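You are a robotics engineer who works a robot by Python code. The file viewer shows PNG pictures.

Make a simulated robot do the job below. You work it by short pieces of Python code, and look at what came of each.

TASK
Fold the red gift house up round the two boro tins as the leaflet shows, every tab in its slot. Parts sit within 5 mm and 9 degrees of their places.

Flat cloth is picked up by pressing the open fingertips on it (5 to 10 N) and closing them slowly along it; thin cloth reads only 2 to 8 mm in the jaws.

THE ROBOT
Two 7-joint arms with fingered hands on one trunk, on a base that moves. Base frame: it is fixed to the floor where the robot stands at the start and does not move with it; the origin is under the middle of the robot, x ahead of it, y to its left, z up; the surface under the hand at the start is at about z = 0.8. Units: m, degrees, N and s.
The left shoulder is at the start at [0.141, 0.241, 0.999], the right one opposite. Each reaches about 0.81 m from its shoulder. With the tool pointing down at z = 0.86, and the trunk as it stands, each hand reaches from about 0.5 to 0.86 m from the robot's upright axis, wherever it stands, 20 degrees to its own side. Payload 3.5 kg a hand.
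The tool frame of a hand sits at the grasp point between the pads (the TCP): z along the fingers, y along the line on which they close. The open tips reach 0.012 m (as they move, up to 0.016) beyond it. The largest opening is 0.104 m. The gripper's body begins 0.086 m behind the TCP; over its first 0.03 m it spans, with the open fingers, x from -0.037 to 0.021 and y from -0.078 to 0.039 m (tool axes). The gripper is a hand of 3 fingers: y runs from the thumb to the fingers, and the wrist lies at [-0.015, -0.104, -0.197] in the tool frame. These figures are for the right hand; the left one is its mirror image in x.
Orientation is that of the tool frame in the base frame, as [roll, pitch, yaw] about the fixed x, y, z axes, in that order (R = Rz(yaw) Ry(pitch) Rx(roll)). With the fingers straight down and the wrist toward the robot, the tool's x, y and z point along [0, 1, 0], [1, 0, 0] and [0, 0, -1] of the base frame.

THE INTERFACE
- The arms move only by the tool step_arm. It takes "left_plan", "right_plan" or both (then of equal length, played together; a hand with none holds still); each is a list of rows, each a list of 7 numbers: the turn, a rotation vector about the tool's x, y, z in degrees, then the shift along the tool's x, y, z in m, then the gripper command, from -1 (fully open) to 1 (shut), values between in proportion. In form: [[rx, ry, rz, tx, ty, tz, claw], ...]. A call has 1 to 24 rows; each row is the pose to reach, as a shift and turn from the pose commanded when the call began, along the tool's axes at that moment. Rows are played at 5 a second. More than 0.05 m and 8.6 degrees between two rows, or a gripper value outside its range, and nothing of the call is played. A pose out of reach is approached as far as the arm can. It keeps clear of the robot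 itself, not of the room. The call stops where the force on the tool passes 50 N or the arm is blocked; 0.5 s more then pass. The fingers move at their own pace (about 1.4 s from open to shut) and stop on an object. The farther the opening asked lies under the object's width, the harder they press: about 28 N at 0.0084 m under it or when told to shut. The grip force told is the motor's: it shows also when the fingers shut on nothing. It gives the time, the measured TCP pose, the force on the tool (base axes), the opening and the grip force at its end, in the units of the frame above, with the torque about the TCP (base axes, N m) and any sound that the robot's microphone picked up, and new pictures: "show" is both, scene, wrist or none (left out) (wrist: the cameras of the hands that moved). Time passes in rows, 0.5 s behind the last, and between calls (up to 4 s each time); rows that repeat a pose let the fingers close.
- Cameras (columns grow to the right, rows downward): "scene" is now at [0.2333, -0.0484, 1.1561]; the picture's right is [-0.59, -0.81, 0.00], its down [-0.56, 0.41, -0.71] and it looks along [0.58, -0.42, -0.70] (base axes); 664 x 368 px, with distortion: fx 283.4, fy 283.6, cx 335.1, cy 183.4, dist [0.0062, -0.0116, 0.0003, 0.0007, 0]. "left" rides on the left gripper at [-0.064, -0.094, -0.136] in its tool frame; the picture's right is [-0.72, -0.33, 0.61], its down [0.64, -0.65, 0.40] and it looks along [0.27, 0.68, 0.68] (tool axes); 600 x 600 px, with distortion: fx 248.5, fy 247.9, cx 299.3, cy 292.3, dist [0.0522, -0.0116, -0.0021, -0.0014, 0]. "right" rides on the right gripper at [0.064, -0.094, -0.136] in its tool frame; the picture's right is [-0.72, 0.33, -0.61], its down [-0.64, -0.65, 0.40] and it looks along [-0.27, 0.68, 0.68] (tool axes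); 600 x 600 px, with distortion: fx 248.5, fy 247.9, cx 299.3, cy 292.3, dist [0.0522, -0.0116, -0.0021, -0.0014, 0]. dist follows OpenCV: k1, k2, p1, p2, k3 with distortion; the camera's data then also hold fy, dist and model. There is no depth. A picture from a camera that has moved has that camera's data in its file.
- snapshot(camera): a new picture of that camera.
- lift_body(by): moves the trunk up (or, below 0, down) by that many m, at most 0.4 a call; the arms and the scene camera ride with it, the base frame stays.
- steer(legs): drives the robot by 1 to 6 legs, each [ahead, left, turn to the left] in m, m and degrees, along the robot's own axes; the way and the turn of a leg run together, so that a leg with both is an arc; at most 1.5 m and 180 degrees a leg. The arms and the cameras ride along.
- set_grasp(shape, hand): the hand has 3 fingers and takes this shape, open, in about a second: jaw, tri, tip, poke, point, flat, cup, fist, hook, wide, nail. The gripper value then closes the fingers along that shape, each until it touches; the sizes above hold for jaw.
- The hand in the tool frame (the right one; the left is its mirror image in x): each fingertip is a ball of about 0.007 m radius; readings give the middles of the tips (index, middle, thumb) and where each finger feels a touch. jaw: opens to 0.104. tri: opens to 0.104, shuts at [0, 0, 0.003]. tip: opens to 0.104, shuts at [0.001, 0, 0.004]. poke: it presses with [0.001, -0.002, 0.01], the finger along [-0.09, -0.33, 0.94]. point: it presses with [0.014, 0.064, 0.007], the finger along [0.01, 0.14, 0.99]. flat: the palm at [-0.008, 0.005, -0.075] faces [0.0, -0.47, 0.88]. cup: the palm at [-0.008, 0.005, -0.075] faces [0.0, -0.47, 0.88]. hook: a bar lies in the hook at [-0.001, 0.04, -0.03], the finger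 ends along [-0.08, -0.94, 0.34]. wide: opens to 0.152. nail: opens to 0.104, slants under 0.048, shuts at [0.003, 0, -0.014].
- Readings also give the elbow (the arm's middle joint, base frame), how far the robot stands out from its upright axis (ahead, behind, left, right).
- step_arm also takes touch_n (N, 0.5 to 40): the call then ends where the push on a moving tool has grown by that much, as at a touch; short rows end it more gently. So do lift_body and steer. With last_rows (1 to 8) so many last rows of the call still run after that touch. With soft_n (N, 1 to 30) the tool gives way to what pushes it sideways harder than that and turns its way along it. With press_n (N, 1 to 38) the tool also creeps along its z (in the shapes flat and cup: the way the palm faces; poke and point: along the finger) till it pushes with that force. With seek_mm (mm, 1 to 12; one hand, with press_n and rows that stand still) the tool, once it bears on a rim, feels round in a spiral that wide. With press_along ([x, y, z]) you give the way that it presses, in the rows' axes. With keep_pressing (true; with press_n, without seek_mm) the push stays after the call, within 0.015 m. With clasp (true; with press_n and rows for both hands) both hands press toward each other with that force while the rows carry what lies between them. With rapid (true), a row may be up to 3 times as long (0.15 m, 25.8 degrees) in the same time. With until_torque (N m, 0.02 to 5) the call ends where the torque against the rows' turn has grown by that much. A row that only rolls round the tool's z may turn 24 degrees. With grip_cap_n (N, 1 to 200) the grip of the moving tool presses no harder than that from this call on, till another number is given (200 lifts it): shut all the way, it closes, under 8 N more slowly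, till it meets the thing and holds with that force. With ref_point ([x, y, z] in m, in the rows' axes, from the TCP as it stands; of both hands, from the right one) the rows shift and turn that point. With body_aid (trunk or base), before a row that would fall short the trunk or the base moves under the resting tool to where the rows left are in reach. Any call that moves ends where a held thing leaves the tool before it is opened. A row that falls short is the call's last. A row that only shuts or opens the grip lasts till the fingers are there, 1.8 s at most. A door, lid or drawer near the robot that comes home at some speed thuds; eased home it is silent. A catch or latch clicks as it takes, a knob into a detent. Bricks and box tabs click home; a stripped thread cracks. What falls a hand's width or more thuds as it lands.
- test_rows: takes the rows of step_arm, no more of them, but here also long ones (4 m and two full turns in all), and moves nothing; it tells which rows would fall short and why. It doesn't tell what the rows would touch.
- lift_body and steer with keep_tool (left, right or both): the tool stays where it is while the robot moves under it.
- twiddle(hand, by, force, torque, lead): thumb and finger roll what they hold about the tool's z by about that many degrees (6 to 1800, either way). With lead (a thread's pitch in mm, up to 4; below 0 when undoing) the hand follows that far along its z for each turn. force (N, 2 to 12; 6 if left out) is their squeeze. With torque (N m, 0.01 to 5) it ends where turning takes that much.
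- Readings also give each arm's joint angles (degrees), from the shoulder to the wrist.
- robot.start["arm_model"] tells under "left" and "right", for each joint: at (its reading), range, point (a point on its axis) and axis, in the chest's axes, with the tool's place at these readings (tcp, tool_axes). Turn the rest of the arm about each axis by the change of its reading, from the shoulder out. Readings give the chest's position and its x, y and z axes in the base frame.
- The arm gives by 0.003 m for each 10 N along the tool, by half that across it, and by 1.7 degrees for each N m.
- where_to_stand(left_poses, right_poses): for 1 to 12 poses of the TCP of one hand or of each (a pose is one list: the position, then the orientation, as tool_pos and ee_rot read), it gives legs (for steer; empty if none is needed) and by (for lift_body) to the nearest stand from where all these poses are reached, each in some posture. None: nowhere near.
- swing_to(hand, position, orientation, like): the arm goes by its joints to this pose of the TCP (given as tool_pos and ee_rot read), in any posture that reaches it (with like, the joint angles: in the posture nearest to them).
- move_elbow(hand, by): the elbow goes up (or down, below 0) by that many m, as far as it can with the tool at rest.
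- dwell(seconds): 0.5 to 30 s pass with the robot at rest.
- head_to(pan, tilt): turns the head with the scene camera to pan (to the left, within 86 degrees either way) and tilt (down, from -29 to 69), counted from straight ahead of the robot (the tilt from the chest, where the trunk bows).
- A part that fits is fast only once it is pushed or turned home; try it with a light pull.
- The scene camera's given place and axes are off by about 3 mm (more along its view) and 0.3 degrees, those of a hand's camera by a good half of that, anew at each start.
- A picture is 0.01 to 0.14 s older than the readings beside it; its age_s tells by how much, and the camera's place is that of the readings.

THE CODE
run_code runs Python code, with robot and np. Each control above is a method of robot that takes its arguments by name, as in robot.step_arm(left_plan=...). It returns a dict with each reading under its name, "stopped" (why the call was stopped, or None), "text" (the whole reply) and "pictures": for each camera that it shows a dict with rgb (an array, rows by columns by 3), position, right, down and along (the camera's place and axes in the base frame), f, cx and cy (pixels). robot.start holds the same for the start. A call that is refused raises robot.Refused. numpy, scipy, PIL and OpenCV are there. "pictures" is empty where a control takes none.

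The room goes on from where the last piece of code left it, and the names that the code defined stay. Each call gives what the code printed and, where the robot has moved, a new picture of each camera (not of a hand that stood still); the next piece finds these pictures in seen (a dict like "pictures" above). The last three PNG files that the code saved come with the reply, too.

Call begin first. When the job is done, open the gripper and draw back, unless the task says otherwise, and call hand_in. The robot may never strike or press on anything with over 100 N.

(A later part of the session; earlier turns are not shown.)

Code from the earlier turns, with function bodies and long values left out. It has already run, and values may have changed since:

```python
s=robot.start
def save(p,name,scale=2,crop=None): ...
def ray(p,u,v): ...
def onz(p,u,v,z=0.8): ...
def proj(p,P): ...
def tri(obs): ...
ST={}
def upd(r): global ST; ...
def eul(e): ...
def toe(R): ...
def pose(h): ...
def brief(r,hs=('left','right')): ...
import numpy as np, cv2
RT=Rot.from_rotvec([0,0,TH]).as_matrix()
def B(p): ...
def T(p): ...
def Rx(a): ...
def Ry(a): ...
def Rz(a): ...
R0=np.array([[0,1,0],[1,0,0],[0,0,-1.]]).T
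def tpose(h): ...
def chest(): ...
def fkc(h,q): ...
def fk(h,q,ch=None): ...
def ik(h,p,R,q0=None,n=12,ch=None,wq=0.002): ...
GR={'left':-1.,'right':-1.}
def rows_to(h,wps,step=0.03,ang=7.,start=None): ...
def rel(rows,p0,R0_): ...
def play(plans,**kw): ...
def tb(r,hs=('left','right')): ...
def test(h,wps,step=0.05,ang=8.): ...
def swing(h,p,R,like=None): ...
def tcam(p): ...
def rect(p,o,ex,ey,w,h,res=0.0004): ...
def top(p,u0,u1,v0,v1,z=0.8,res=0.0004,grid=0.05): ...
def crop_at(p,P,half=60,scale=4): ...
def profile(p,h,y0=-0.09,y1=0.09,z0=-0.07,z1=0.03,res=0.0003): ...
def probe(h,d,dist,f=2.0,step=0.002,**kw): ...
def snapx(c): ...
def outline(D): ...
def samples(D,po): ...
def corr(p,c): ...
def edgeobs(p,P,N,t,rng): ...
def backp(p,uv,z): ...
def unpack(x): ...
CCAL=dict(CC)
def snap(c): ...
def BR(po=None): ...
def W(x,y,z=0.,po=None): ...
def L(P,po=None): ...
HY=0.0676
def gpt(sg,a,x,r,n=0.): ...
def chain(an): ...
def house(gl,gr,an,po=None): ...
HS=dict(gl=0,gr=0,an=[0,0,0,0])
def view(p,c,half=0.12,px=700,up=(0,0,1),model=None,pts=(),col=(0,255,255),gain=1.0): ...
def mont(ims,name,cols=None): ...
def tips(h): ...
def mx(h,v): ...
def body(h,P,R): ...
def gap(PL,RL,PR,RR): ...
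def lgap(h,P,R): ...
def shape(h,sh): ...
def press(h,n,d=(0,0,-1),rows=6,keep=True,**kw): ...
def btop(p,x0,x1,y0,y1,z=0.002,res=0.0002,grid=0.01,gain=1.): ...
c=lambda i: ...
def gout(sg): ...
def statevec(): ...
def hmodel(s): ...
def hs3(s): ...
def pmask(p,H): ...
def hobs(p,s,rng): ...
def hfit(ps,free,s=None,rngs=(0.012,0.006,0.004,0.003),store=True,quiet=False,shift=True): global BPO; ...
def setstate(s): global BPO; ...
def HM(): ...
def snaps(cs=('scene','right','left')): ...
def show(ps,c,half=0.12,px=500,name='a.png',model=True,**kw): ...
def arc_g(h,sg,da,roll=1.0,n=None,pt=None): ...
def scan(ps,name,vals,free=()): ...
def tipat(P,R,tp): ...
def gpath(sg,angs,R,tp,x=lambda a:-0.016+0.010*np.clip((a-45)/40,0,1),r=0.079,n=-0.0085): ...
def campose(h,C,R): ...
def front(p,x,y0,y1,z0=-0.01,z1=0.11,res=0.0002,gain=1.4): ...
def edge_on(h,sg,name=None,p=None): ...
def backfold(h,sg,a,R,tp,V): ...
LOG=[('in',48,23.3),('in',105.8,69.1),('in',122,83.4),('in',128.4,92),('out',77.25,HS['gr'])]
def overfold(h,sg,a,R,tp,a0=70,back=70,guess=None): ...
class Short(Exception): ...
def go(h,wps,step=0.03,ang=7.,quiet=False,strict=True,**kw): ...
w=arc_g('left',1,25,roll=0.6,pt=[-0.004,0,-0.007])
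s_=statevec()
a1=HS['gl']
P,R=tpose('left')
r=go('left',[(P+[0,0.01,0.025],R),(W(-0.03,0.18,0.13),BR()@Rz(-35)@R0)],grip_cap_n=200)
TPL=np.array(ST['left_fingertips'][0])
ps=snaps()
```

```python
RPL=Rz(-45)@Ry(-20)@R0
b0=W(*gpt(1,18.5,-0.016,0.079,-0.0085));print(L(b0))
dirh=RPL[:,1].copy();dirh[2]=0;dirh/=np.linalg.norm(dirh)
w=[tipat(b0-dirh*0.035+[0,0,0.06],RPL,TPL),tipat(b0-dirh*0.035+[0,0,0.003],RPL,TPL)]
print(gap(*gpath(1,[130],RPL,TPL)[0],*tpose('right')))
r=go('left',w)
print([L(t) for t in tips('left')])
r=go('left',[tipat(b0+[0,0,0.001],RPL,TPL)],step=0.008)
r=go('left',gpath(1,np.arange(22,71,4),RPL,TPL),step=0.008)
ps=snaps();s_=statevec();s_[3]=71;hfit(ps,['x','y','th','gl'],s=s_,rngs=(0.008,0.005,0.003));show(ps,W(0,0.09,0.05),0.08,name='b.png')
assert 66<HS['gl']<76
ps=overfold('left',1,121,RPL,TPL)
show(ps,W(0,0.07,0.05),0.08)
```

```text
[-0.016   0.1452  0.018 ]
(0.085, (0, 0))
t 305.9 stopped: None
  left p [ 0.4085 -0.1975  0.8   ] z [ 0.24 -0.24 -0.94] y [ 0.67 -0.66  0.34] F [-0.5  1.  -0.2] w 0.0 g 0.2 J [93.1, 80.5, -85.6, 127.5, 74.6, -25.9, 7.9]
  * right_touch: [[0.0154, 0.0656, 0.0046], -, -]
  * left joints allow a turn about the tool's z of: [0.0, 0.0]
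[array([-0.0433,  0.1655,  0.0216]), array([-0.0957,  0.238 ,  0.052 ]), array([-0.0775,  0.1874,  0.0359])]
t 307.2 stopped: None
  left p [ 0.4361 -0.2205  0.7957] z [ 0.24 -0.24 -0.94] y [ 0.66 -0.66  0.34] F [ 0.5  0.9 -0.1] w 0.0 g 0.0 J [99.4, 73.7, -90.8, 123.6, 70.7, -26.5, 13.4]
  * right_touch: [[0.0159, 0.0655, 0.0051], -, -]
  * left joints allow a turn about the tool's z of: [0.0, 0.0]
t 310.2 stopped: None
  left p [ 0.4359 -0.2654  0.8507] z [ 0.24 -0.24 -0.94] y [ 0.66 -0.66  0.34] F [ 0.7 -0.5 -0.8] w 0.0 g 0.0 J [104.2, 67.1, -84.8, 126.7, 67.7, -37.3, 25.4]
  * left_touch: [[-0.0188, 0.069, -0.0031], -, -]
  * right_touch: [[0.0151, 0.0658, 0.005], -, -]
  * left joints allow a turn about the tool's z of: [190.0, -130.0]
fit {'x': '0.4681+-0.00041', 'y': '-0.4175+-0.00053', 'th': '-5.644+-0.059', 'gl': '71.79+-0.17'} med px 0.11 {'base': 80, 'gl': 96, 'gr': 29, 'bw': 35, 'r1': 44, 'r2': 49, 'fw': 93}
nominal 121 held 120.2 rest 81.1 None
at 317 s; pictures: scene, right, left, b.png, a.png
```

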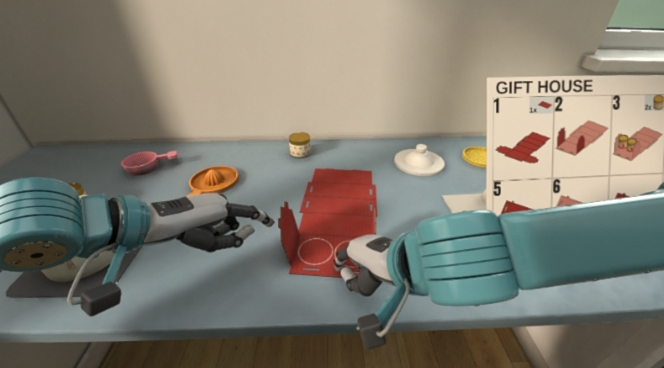

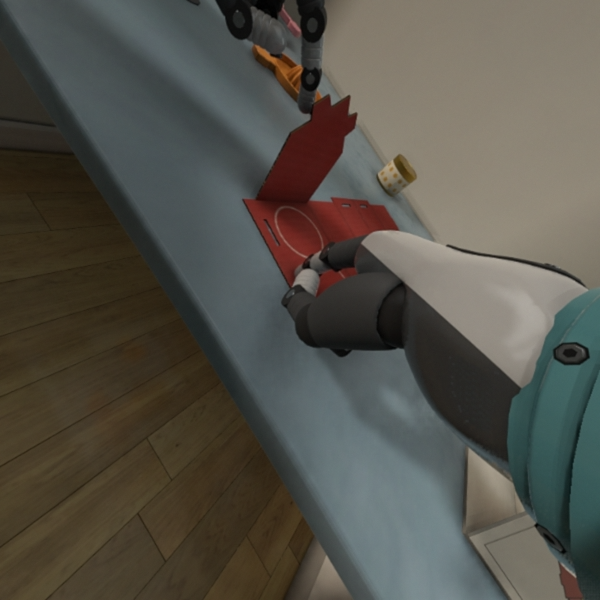

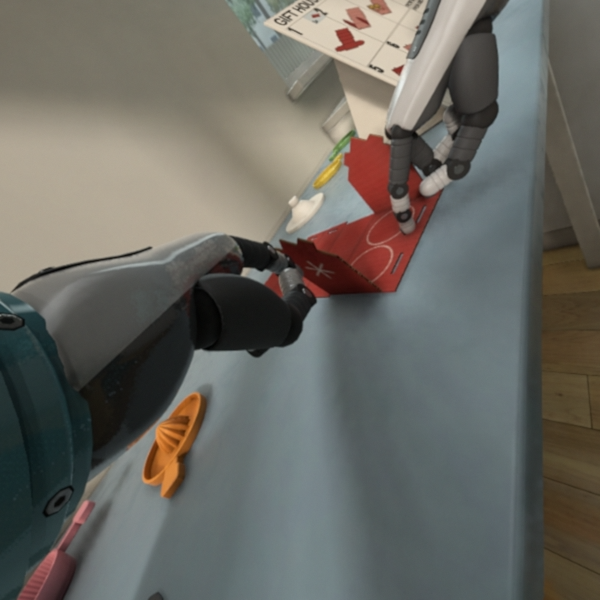

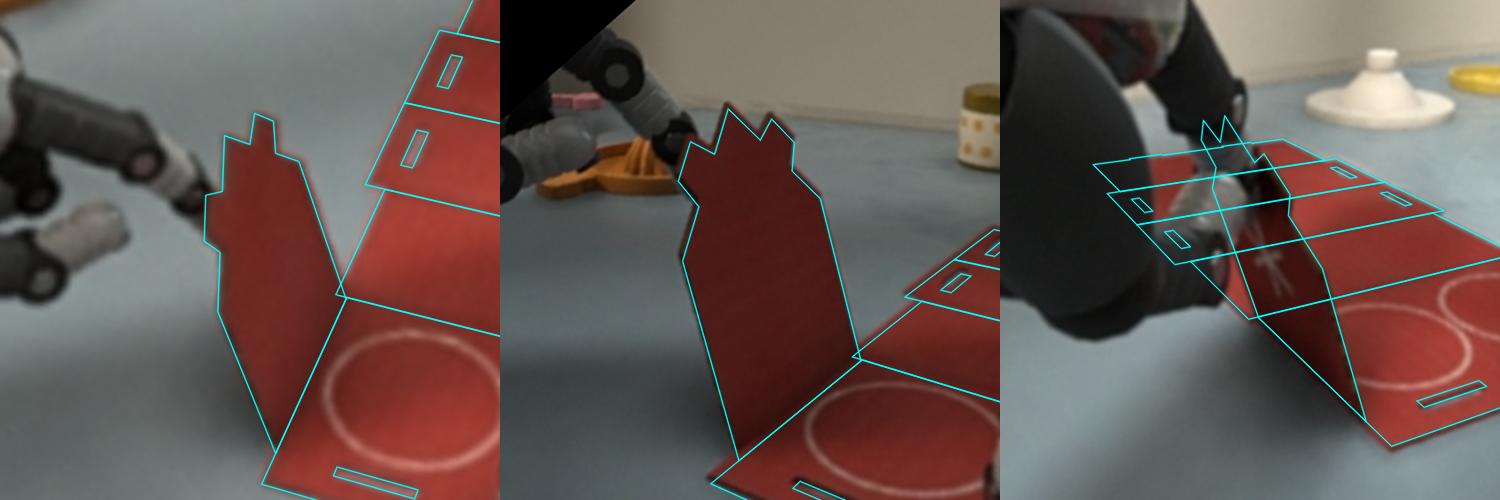

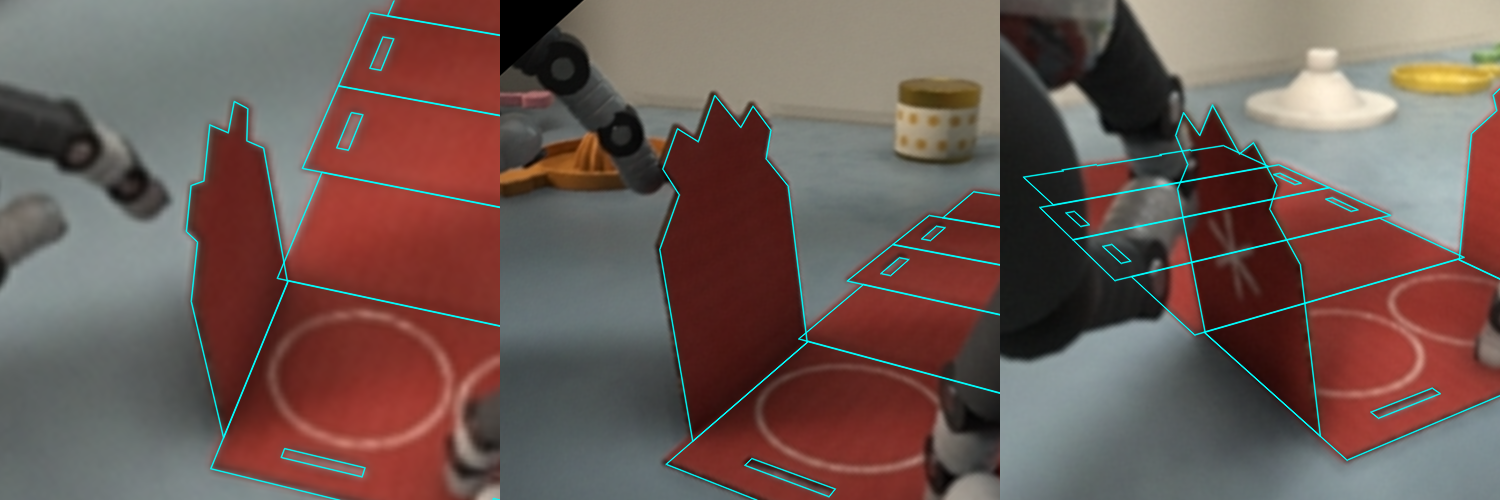

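```python
ps=overfold('left',1,128.5,RPL,TPL,guess=90)
show(ps,W(0,0.07,0.05),0.08)
```

```text
nominal 128.5 held 128.5 rest 90.7 None
at 325 s; pictures: scene, left, a.png
```

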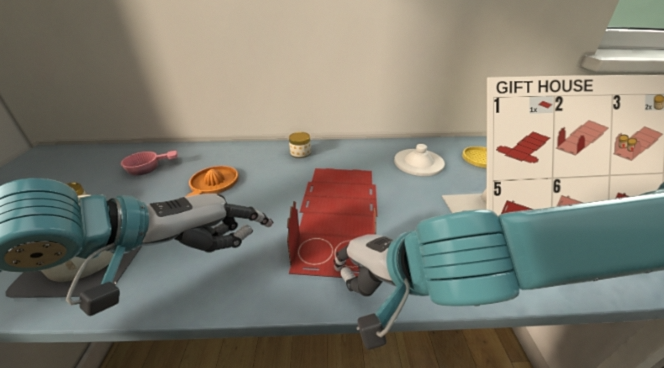

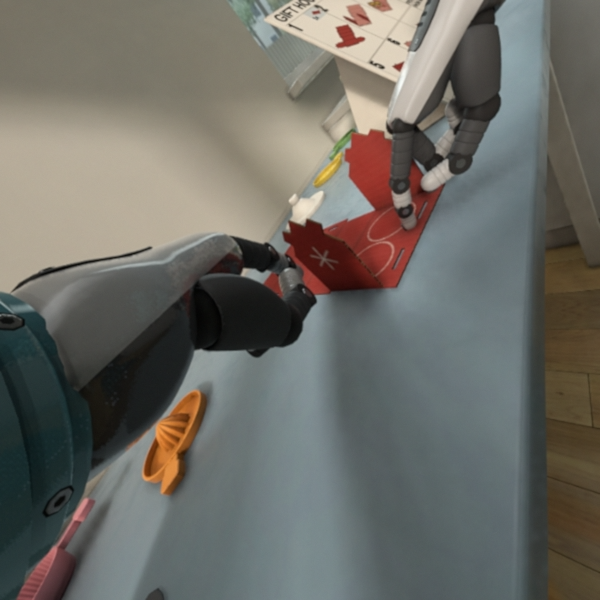

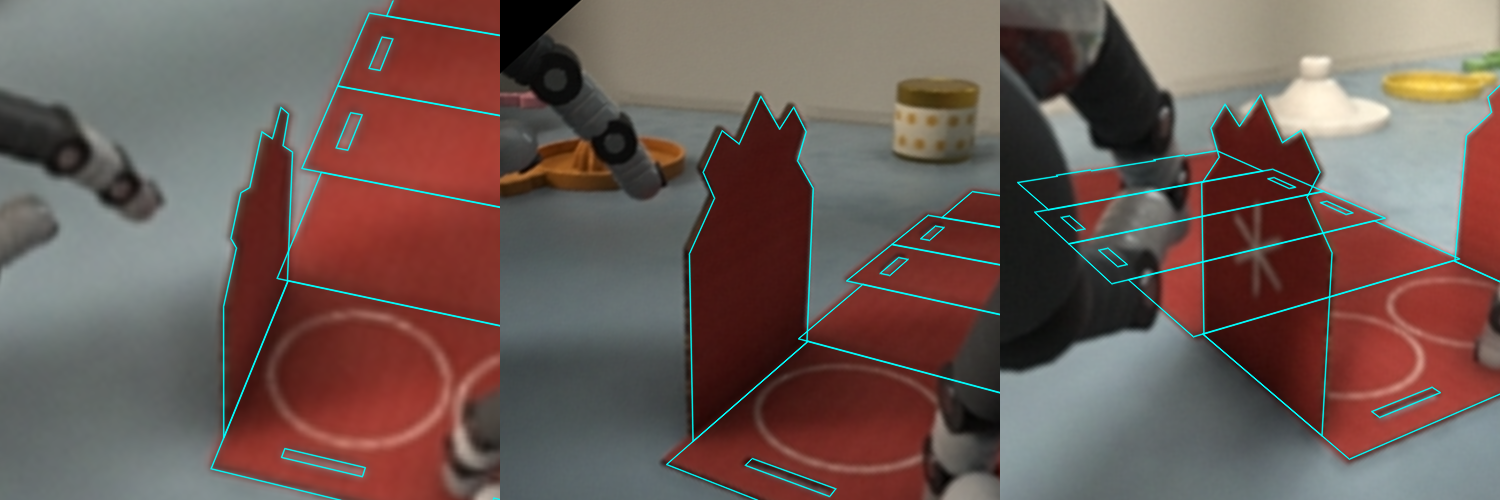

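```python
VL=campose('left',W(-0.17,HY,0.17),BR()@R0);print(gap(*VL,*tpose('right')))
P0,R_=tpose('left')
r=go('left',[(P0+[0,0.02,0],R_),VL]);upd(robot.dwell(seconds=0.5))
p=snap('left');hfit([p],['x','y','th'],rngs=(0.004,0.003),shift=False);print(edge_on('left',1,p=p));mont([front(p,-0.0376,0.03,0.11,z1=0.14)],'a.png')
def unpress(h):
    r=press(h,1,keep=False,rows=5)
    P,R=tpose(h);return go(h,[(P+[0,0,0.004],R),(P+[0,0,0.02],R)],step=0.01)
unpress('right')
P,R=tpose('right')
r=go('right',[(P+[0,0,0.11],R),([0.42,-0.58,0.96],R0)])
ps=snaps();hfit(ps,['x','y','th','gl','gr'],rngs=(0.006,0.004,0.003))
```

```text
(0.073, (6, 6))
t 327.2 stopped: None
  left p [ 0.4039 -0.2789  0.8341] z [-0.    0.01 -1.  ] y [ 1.   -0.09 -0.  ] F [ 0.1  0.4 -0.1] w 0.0 g 0.1 J [109.4, 45.8, -84.7, 130.6, 57.3, -87.9, 79.7]
  * right_touch: [[0.0162, 0.0669, 0.005], -, -]
  * left joints allow a turn about the tool's z of: [230.0, -130.0]
fit {'x': '0.4673+-0.0001', 'y': '-0.4172+-0.00015', 'th': '-5.813+-0.057'} med px 0.18 {'base': 38, 'gl': 16, 'gr': 14, 'bw': 21, 'r1': 24, 'r2': 24, 'fw': 51}
[np.float64(1.47), np.float64(1.9), np.float64(1.8)]
t 329.2 stopped: None
  right p [ 0.38   -0.4655  0.8076] z [ 0.01  0.01 -1.  ] y [0.91 0.41 0.01] F [1.2 0.6 3.3] w 0.0959 g 0.1 J [114.2, 33.3, -95.8, 127.9, 55.0, -73.4, 76.2]
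  * right_touch: [[0.0161, 0.0616, 0.0074], -, -]
  * right joints allow a turn about the tool's z of: [110.0, -220.0]
t 330.2 stopped: None
  right p [ 0.3808 -0.4664  0.8261] z [ 0. -0. -1.] y [0.91 0.41 0.  ] F [-1.2 -1.4  0.4] w 0.0 g 0.0 J [116.3, 33.5, -93.7, 127.6, 59.2, -74.5, 74.6]
  * right joints allow a turn about the tool's z of: [150.0, -220.0]
t 332.5 stopped: None
  right p [ 0.4195 -0.5778  0.9607] z [-0.  0. -1.] y [ 1.  0. -0.] F [-0.1 -0.1 -0.4] w 0.0 g 0.1 J [131.8, 45.2, -84.9, 119.4, 78.8, -89.8, 73.1]
  * right joints allow a turn about the tool's z of: [140.0, -180.0]
fit {'x': '0.4625+-0.00064', 'y': '-0.4225+-0.00045', 'th': '-4.953+-0.031', 'gl': '90.49+-0.17', 'gr': '91.55+-0.17'} med px 0.14 {'base': 121, 'gl': 69, 'gr': 50, 'bw': 48, 'r1': 68, 'r2': 72, 'fw': 151}
at 333 s; pictures: scene, right, left, a.png
```

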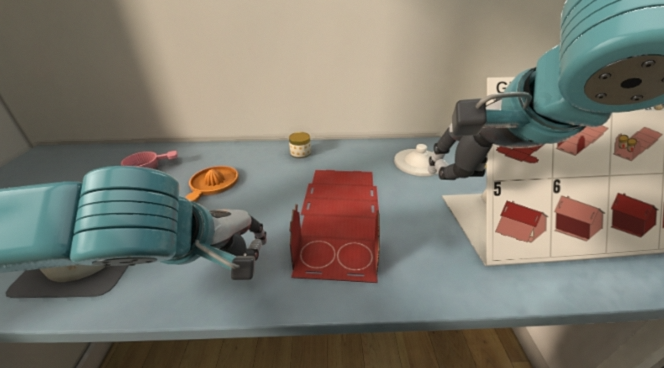

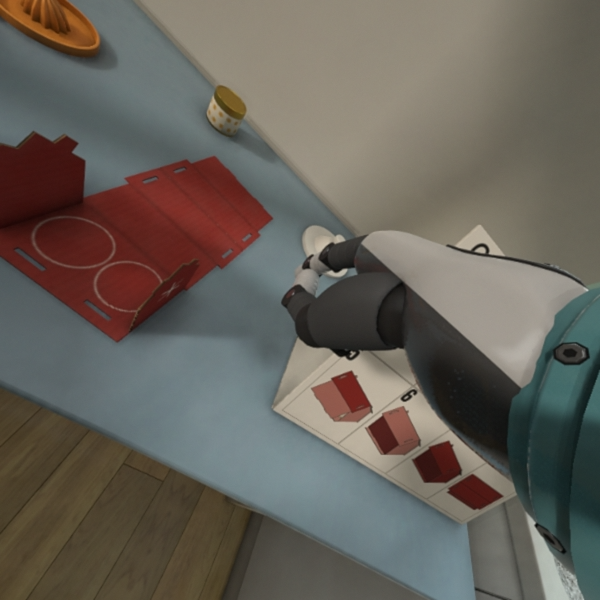

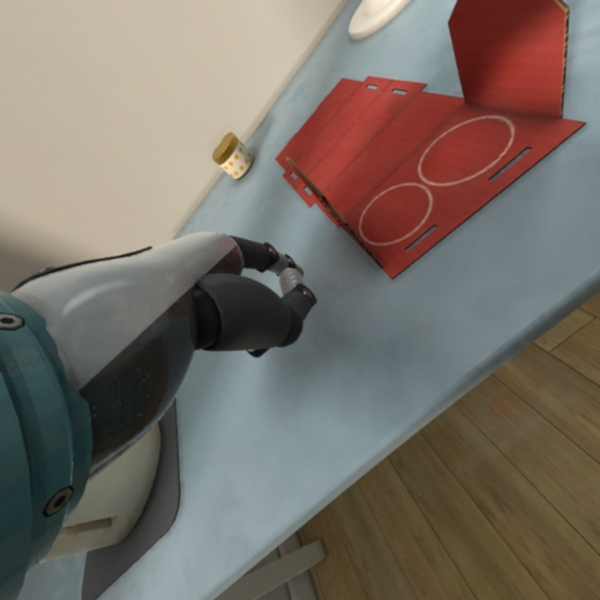

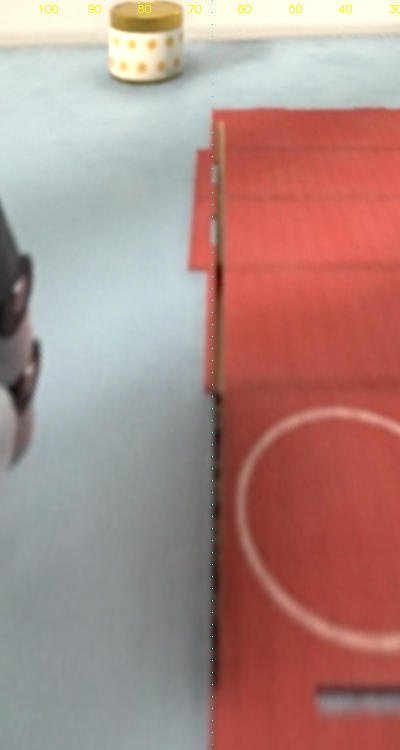

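```python
P,R=tpose('left')
r=go('left',[(P+[0,0.02,0.13],R),([0.44,-0.22,0.98],R0)])
shape('left','jaw');shape('right','jaw')
r=go('right',[([0.42,-0.54,0.99],R0)])
r=upd(robot.steer(legs=[[0.09,0.0,0]]));tb(r);print(T([*ST['robot x, y, heading'][:2],0]),ST['robot x, y, heading'])
ps=snaps();hfit(ps,['x','y','th'],rngs=(0.01,0.006,0.004,0.003))
mont([view(p,[0.82,-0.335,0.825],0.06,500) for p in ps],'a.png')
mont([view(p,[0.584,0.127,0.825],0.08,500) for p in ps],'b.png')
```

```text
t 334.7 stopped: None
  left p [ 0.4411 -0.2203  0.9798] z [-0.01  0.   -1.  ] y [ 1.   -0.   -0.01] F [ 0.3  0.5 -0.4] w 0.0 g 0.1 J [122.5, 48.7, -72.4, 114.8, 75.9, -96.1, 63.3]
  * left joints allow a turn about the tool's z of: [140.0, -130.0]
t 338.0 stopped: None
  right p [ 0.4195 -0.5392  0.992 ] z [-0.  0. -1.] y [ 1.  0. -0.] F [0.7 0.4 0.9] w 0.0972 g 0.0 J [134.0, 37.1, -83.1, 113.9, 81.2, -92.9, 75.3]
  * right joints allow a turn about the tool's z of: [120.0, -150.0]
t 339.6 stopped: None
  left p [ 0.5332 -0.2233  0.9789] z [-0.01  0.   -1.  ] y [ 1.   -0.   -0.01] F [ 0.6 -0.5  0.2] w 0.0997 g 0.1 J [122.5, 48.5, -72.4, 114.8, 75.8, -96.2, 63.4]
  right p [ 0.5129 -0.5408  0.9904] z [-0.  0. -1.] y [ 1.  0. -0.] F [-0.4  0.3 -0.1] w 0.0972 g 0.1 J [134.0, 37.1, -83.1, 113.9, 81.2, -92.9, 75.3]
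[-0.0296 -0.4176  0.    ] [-0.136, -0.3959, -15.2]
fit {'x': '0.4628+-0.0004', 'y': '-0.4221+-0.00033', 'th': '-4.84+-0.033'} med px 0.09 {'base': 55, 'gl': 54, 'gr': 18, 'bw': 41, 'r1': 59, 'r2': 71, 'fw': 153}
at 341 s; pictures: scene, right, left, a.png, b.png
```

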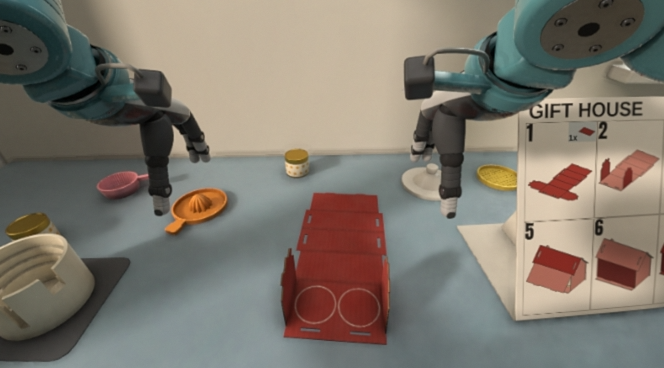

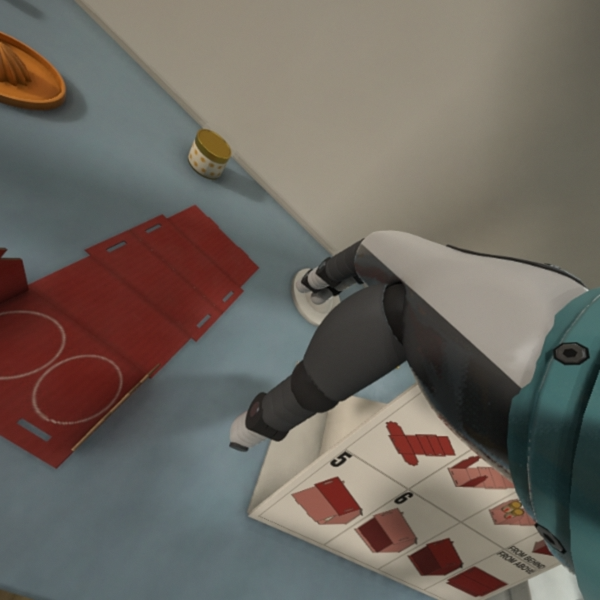

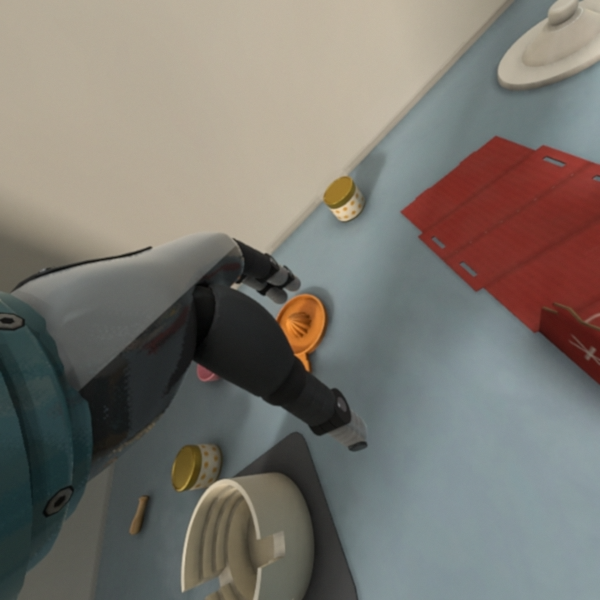

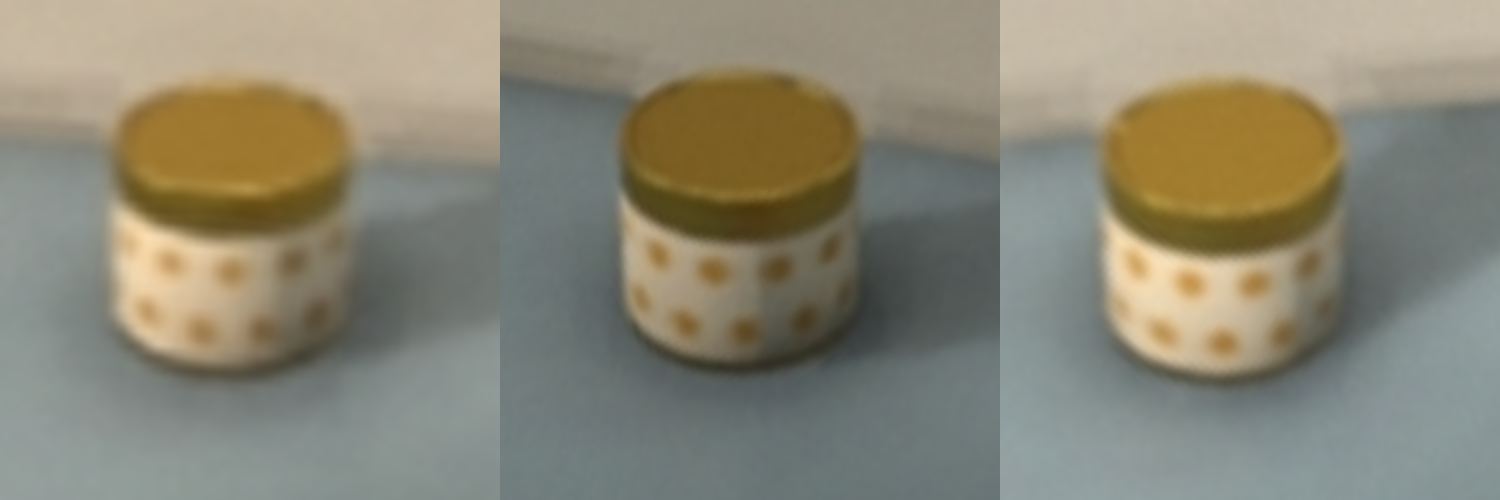

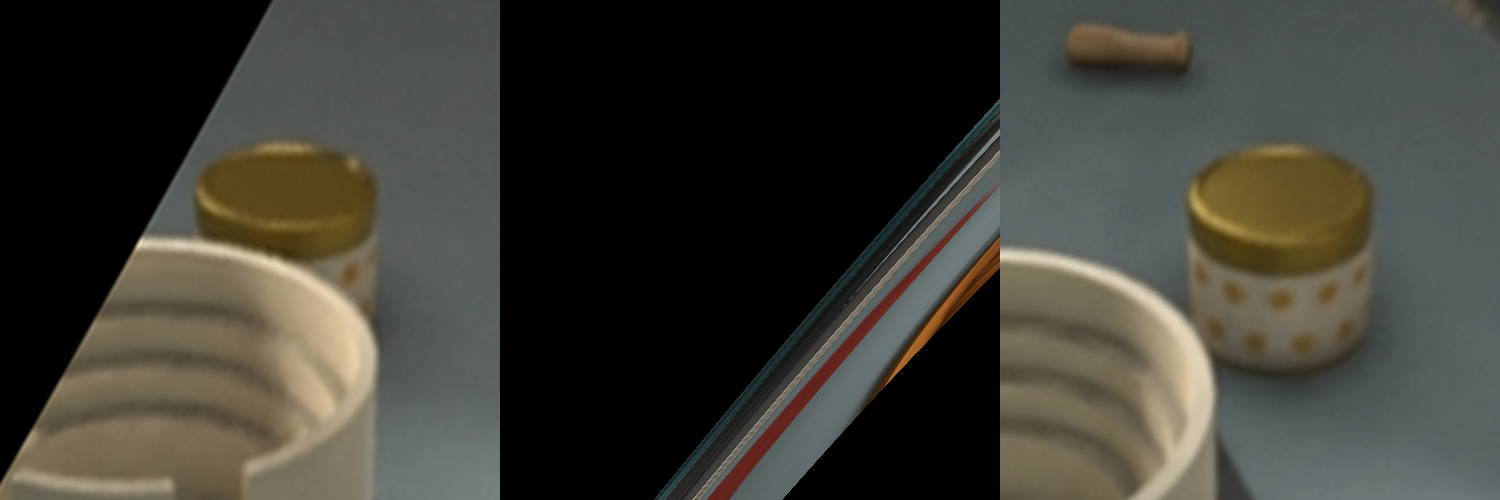

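```python
from scipy.optimize import minimize
TR,THH=0.029,0.05
def circ(c,r,z,n=48):
    a=np.linspace(0,2*np.pi,n,endpoint=False);return np.c_[c[0]+r*np.cos(a),c[1]+r*np.sin(a),np.full(n,z)]
def tinmodel(c,z0=0.8): return {'a':circ(c,TR,z0),'b':circ(c,TR,z0+THH),'c':circ(c,TR,z0+THH-0.0125)}
def tinfit(ps,c,z0=0.8,size=False):
    data=[]
    for p in ps:
        uv=proj(p,[c[0],c[1],z0+0.04])[0];h=int(0.06*p['f']/np.linalg.norm(p['position']-[c[0],c[1],z0])*1.5);x0,y0=int(uv[0])-h,int(uv[1])-h
        im=cv2.copyMakeBorder(p['rgb'],300,300,300,300,cv2.BORDER_CONSTANT)[y0+300:y0+300+2*h,x0+300:x0+300+2*h]
        im=cv2.resize(im,None,fx=4,fy=4,interpolation=cv2.INTER_CUBIC).astype(float)
        m=((im[...,1]>1.55*im[...,2])&(im[...,0]<1.55*im[...,1])&(im[...,0]>0.95*im[...,1])&(im[...,1]>30)).astype(np.uint8)
        n,lab,st,_=cv2.connectedComponentsWithStats(m);m=(lab==1+st[1:,4].argmax()).astype(np.float32);data.append((p,x0,y0,cv2.GaussianBlur(m,(0,0),2)))
    def cost(x):
        r,H=(x[2]*1e-3+TR,x[3]*1e-3+THH) if size else (TR,THH);e=0;cc=np.array(c[:2])+x[:2]*1e-3
        for p,x0,y0,m in data:
            uv=(proj(p,np.vstack([circ(cc,r,z0+H),circ(cc,r,z0+H-0.0125)]))-[x0,y0]+0.5)*4-0.5
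            t=np.zeros(m.shape,np.uint8);cv2.fillConvexPoly(t,cv2.convexHull((uv*16).astype(np.int32)),255,cv2.LINE_AA,4);e+=((t/255.-m)**2).sum()/m.sum()
        return e
    n=4 if size else 2
    so=minimize(cost,np.zeros(n),method='Nelder-Mead',options=dict(initial_simplex=np.vstack([np.zeros(n),4*np.eye(n)]),xatol=0.05,fatol=1e-4))
    print('tin',np.array(c[:2])+so.x[:2]*1e-3,so.x[2:],so.fun/len(ps));return np.array(c[:2])+so.x[:2]*1e-3,so.x
T2,xx=tinfit(ps,[0.82,-0.332],size=True);TR+=xx[2]*1e-3;THH+=xx[3]*1e-3;print(TR,THH)
r=upd(robot.head_to(pan=35,tilt=35));pl_=snap('scene')
T1,_=tinfit([ps[2]],[0.584,0.115])
mont([view(p,[*T2,0.825],0.06,500,model=tinmodel(T2)) for p in ps],'a.png')
mont([view(p,[*T1,0.825],0.08,500,model=tinmodel(T1)) for p in(pl_,ps[2])],'b.png')
print('wall',onz(ps[0],200,156),onz(ps[0],390,153),onz(ps[2],400,130))
for h,P,R in(('right',[*T2,0.83],Rz(30)@R0),('left',[*T2,0.83],Rz(-30)@R0),('left',[*T2,0.83],Rz(-30)@Ry(-15)@R0),('left',[*T1,0.83],Rz(0)@R0),('left',[*T1,0.83],Rz(-30)@R0)):
    print(h,[(round(o[0]),o[1].round(0)) for o in ik(h,np.array(P),R,q0=ST[h+'_joint angles'],n=1)])
```

```text
tin [ 0.8278 -0.3294] [-2.3544  2.005 ] 0.02391015042660374
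0.02664560451851189 0.0520050485462616
tin [0.5897 0.1156] [] 0.013217996753267392
wall [ 0.9129 -0.0523  0.8   ] [ 0.9219 -0.5794  0.8   ] [ 0.8937 -0.4846  0.8   ]
right []
left []
left []
left [(52, array([ 84.,  76., -54.,  79.,  81., -63.,   2.]))]
left [(41, array([ 88.,  68., -51.,  59.,  98., -74., -43.]))]
at 345 s; pictures: scene, a.png, b.png
```

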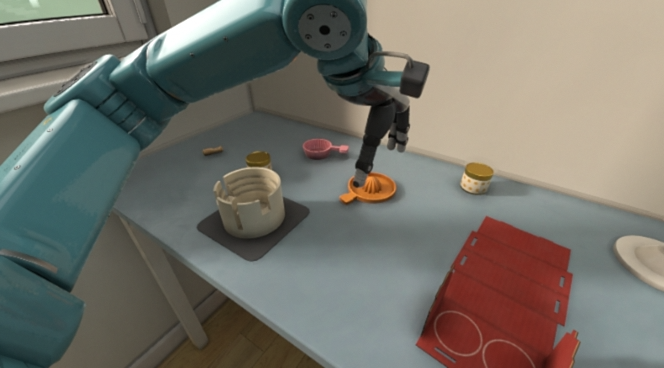

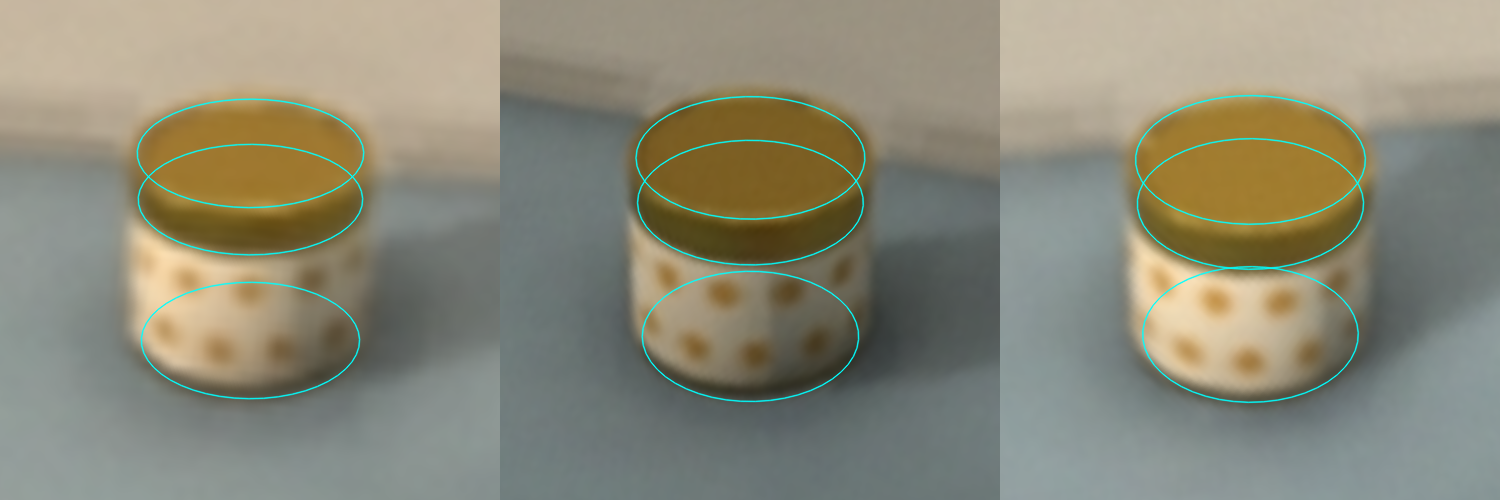

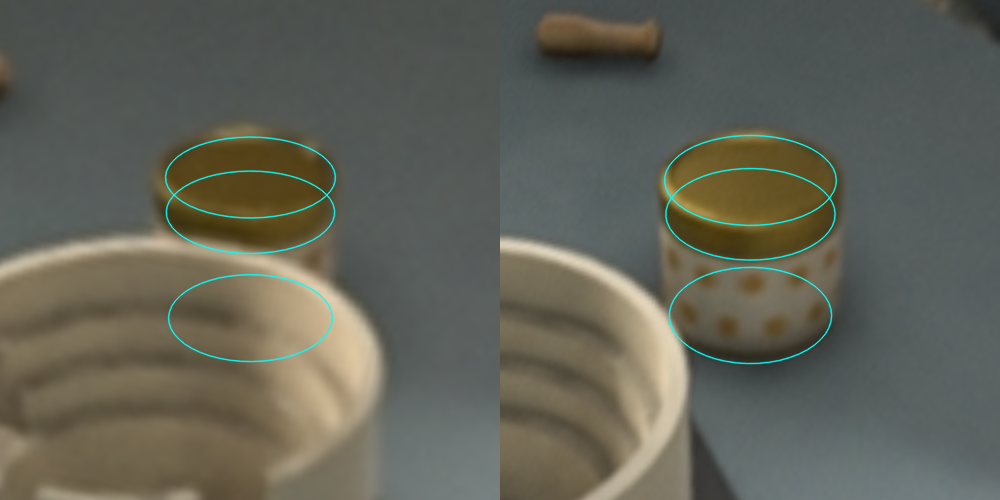

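```python
TR,THH=0.029,0.051
def wp(P,R): return [float(x) for x in [*B(P),*toe(RT@R)]]
for h,R in(('left',Rz(-15)@Ry(-10)@R0),('left',Rz(-15)@Ry(-20)@R0),('right',Rz(20)@Ry(-10)@R0),('right',Rz(20)@Ry(-20)@R0)):
    print(h,robot.where_to_stand(**{h+'_poses':[wp([*T2,0.83],R)]})['text'])
    print([(round(o[0]),o[1].round(0)) for o in ik(h,np.array([*T2,0.83]),R,q0=ST[h+'_joint angles'],n=1)])
pot=np.array([0.452,0.022])
m={'a':circ(pot,0.06,0.803),'b':circ(pot,0.06,0.895)}
mont([view(p,[*pot,0.85],0.12,500,model=m) for p in(pl_,ps[2],corr(tcam(s['pictures']['left']),CCAL['left']))],'a.png')
```

```text
left legs: [[0.075, 0.0, 0.0], [0.0, 0.0, -15.0]]
by: 0.0
[]
left legs: [[0.0, 0.0, -15.0]]
by: -0.1
[(30, array([ 99.,   7., -67.,  36.,  51., -39.,  19.]))]
right legs: [[0.075, 0.0, 0.0], [0.0, 0.0, 30.0]]
by: 0.0
[]
right legs: [[0.075, 0.075, 0.0], [0.0, 0.0, 15.0]]
by: 0.0
[]
at 348 s; pictures: scene, a.png
```

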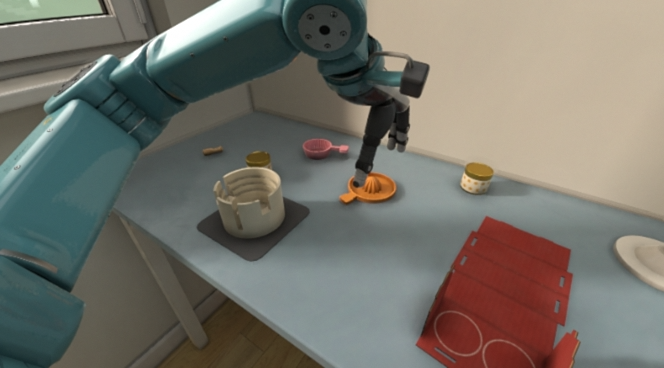

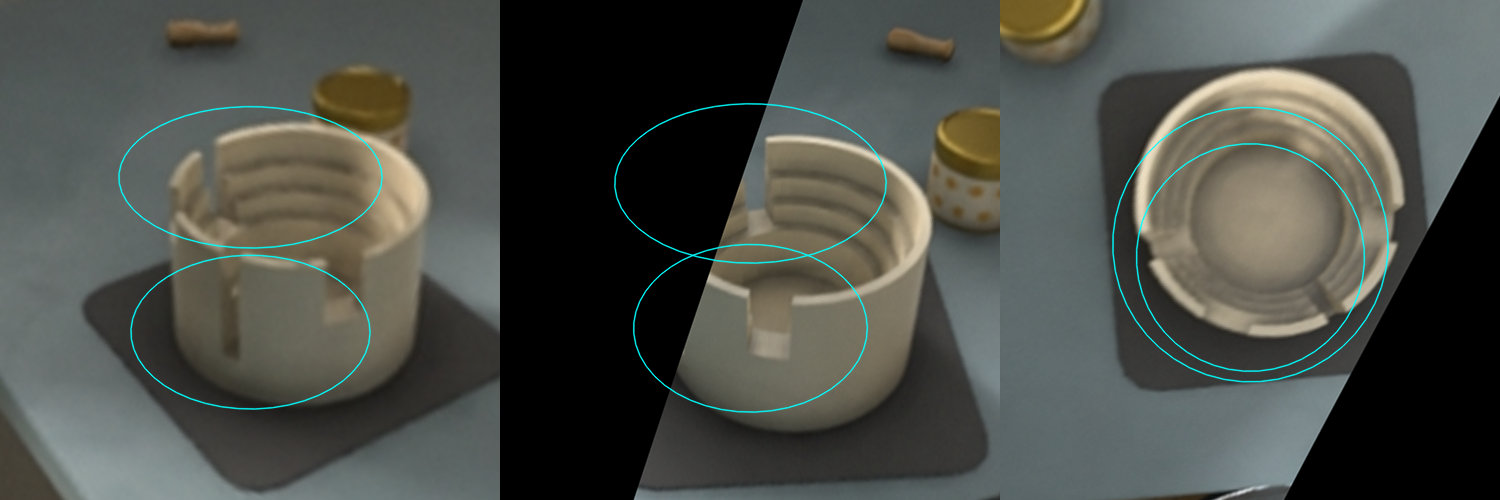

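```python
R1=Rz(-10)@R0
r=go('left',[([0.56,-0.05,1.0],R1,-0.7),([*T1,0.98],R1),([*T1,0.90],R1)],grip_cap_n=200)
ps=[snap('left'),snap('scene')]
T1,_=tinfit(ps,T1)
mont([view(p,[*T1,0.84],0.08,600,model=tinmodel(T1),pts=tips('left')) for p in ps],'a.png')
```

```text
t 353.8 stopped: None
  left p [0.5901 0.1155 0.8998] z [ 0. -0. -1.] y [ 0.98 -0.18  0.  ] F [-0.2  0.  -0.9] w 0.0877 g 0.1 J [107.3, 73.7, -69.1, 71.2, 91.4, -71.7, -13.2]
  * left joints allow a turn about the tool's z of: [40.0, -140.0]
tin [0.5925 0.1196] [] 0.11304328459400032
at 355 s; pictures: scene, left, a.png
```

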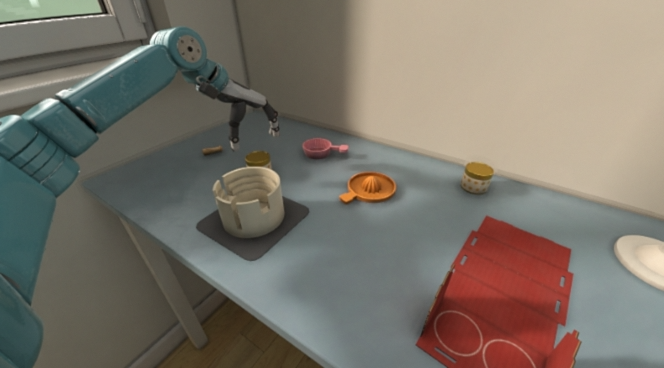

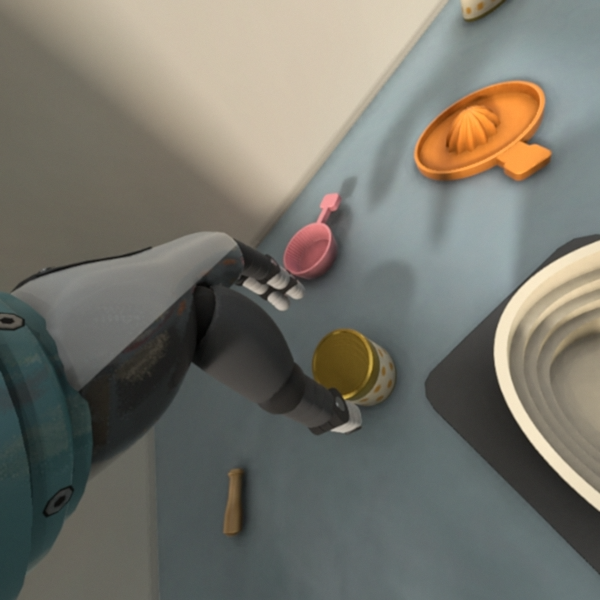

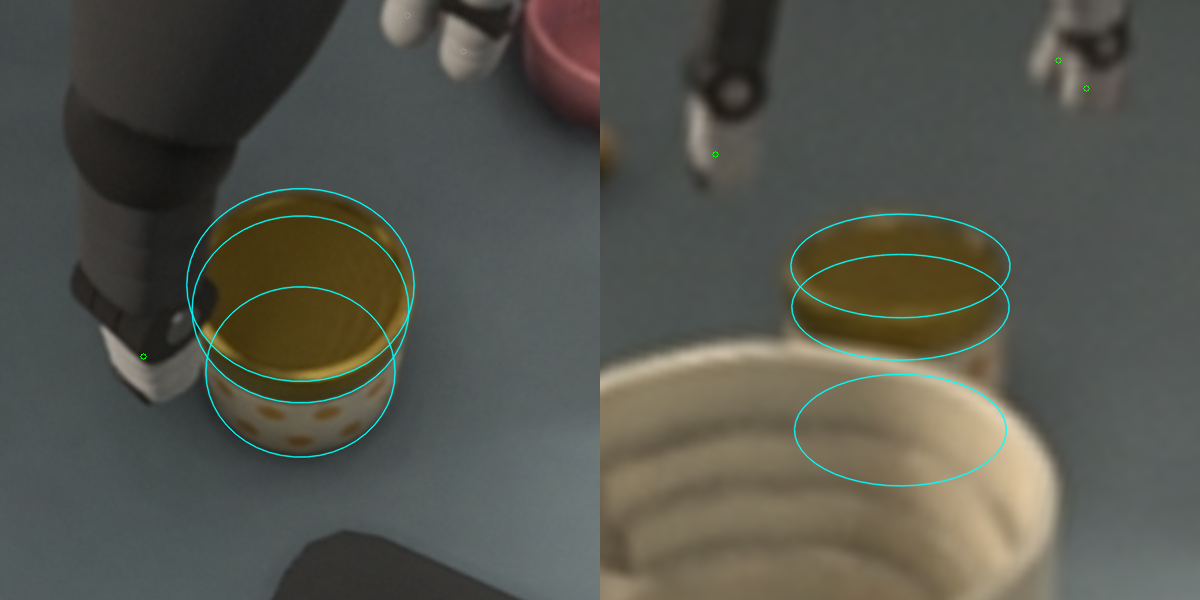

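```python
c=np.array([*T1,0.829])-R1@[0.0015,0,0]
r=go('left',[(c+[0,0,0.04],R1),(c,R1)],step=0.012,touch_n=4);assert not r['stopped']
r=go('left',[(c,R1)],quiet=True)
r=go('left',[(None,None,1.0,6)],grip_cap_n=10)
print(r['left_fingertips'])
P,R=tpose('left');ZG=P[2]-0.8
r=go('left',[(P+[0,0,0.03],R)],step=0.008)
r=go('left',[(P+[0,0,0.16],R)])
r=upd(robot.dwell(seconds=2));tb(r,['left'])
p=snap('left');P,R=tpose('left')
mont([view(p,P,0.06,600,model=tinmodel(P+R@[0.0015,0,0],P[2]-ZG),pts=tips('left'))],'a.png')
```

```text
t 360.0 stopped: None
  left p [0.5936 0.119  0.8285] z [ 0. -0. -1.] y [ 0.98 -0.18  0.  ] F [-0.7 -0.3  0. ] w 0.0877 g 0.0 J [97.2, 75.2, -70.4, 72.1, 93.8, -60.7, -15.2]
  * left joints allow a turn about the tool's z of: [40.0, -140.0]
t 363.9 stopped: None
  left p [0.5913 0.1192 0.8294] z [ 0. -0. -1.] y [ 0.98 -0.18  0.  ] F [-0.9 -0.   0.1] w 0.0511 g 9.9 J [97.3, 75.3, -70.4, 72.5, 93.7, -60.8, -15.0]
  * left_touch: [[-0.0043, 0.0279, 0.0047], [0.0098, 0.0278, 0.004], [0.0017, -0.0291, 0.0034]]
  * left joints allow a turn about the tool's z of: [40.0, -140.0]
[[-0.0064, 0.032, 0.0038], [0.0109, 0.0326, 0.0038], [-0.0003, -0.0336, 0.003]]
t 366.3 stopped: None
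  left p [0.5914 0.1177 0.8607] z [ 0. -0. -1.] y [ 0.98 -0.18  0.  ] F [-0.6  0.  -0.9] w 0.0506 g 9.8 J [100.6, 74.6, -69.6, 71.7, 92.8, -65.1, -14.4]
  * left_touch: [[-0.0048, 0.0286, 0.0034], [0.0099, 0.0285, 0.0038], [0.0, -0.029, 0.0033]]
  * left joints allow a turn about the tool's z of: [40.0, -140.0]
t 368.2 stopped: None
  left p [0.5915 0.1193 0.9909] z [-0.01  0.   -1.  ] y [ 0.99 -0.17 -0.01] F [-0.5 -0.4 -1.2] w 0.0506 g 9.5 J [117.9, 64.9, -62.9, 58.8, 84.9, -87.0, -16.3]
  * left_touch: [[-0.0049, 0.0273, 0.004], [0.0104, 0.0279, 0.0043], [-0.0002, -0.029, 0.0031]]
  * left joints allow a turn about the tool's z of: [20.0, -130.0]
t 370.4 stopped: None
  left p [0.5915 0.119  0.9907] z [-0.01  0.   -1.  ] y [ 0.99 -0.17 -0.01] F [-0.2 -0.1 -0.7] w 0.0504 g 10.2 J [117.8, 65.0, -63.0, 58.9, 84.9, -87.0, -16.3]
  * left_touch: [[-0.0049, 0.0284, 0.0044], [0.0102, 0.0279, 0.0041], [0.0, -0.0292, 0.0023]]
at 371 s; pictures: scene, left, a.png
```

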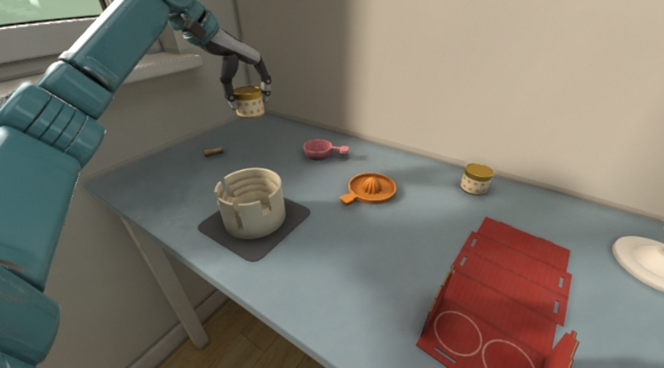

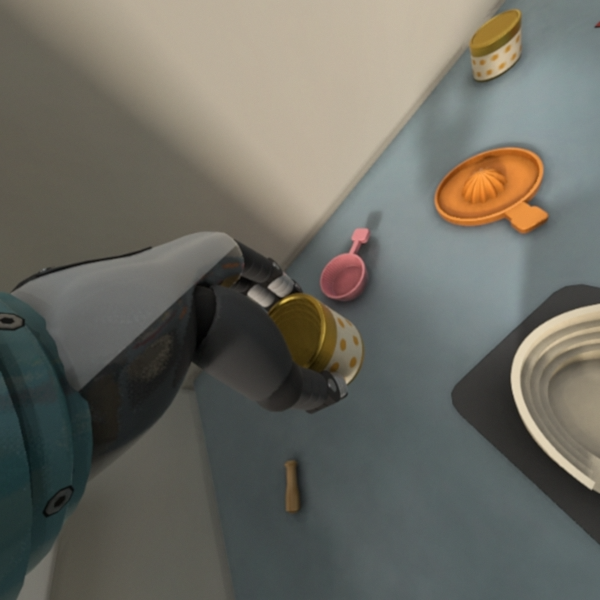

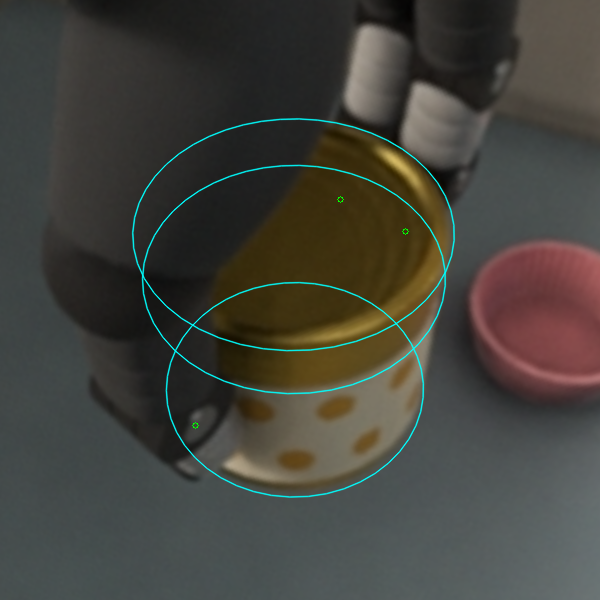

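```python
print(lgap('right',np.array([0.42,-0.68,1.03]),R0))
r=go('right',[([0.42,-0.68,1.03],R0)])
r=upd(robot.head_to(pan=0,tilt=45))
RB=BR()@R0;TOFF=np.array([0.0015,0,0])
c=W(0,0.0305,0.002+ZG)-RB@TOFF
r=go('left',[([0.55,-0.15,0.99],R0),(c+[0,0,0.13],RB)],step=0.03)
r=go('left',[(c+[0,0,0.11],RB)])
ps=snaps();hfit(ps,['x','y','th'],rngs=(0.005,0.003))
P,R=tpose('left');print(L(P+R@TOFF))
mont([view(p,W(0,0.02,0.08),0.12,500,model={**HM(),**tinmodel(P+R@TOFF,P[2]-ZG)}) for p in ps],'a.png')
```

```text
0.122
t 374.8 stopped: None
  right p [ 0.4184 -0.6791  1.0306] z [ 0.  0. -1.] y [1.   0.01 0.  ] F [0.8 0.1 0.5] w 0.0972 g 0.0 J [138.7, 66.6, -71.8, 129.2, 95.4, -100.2, 62.1]
  * left_touch: [[-0.0049, 0.0281, 0.0046], [0.0101, 0.0279, 0.0037], [0.001, -0.0294, 0.0034]]
  * right joints allow a turn about the tool's z of: [80.0, -170.0]
t 381.2 stopped: None
  left p [ 0.4664 -0.3943  0.9609] z [ 0.  0. -1.] y [ 1.   -0.09  0.  ] F [ 0.1  0.2 -0.5] w 0.0503 g 10.4 J [126.2, 21.1, -78.0, 117.6, 75.6, -99.8, 89.5]
  * left_touch: [[-0.0056, 0.0282, 0.0044], [0.0101, 0.0285, 0.0038], [0.0013, -0.029, 0.0027]]
  * left joints allow a turn about the tool's z of: [210.0, -130.0]
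t 382.2 stopped: None
  left p [ 0.4645 -0.3932  0.9415] z [ 0.  0. -1.] y [ 1.   -0.09  0.  ] F [-0.4  0.4 -0.9] w 0.0503 g 9.7 J [124.0, 21.8, -79.5, 120.1, 73.1, -99.0, 91.2]
  * left_touch: [[-0.0054, 0.0277, 0.004], [0.0103, 0.0284, 0.0034], [0.0012, -0.0283, 0.003]]
  * left joints allow a turn about the tool's z of: [220.0, -130.0]
fit {'x': '0.4632+-0.00041', 'y': '-0.4229+-0.00045', 'th': '-4.815+-0.03'} med px 0.10 {'base': 86, 'gl': 44, 'gr': 52, 'r1': 46, 'r2': 48, 'fw': 130, 'bw': 27}
[-0.0012  0.0312  0.1415]
at 383 s; pictures: scene, right, left, a.png
```

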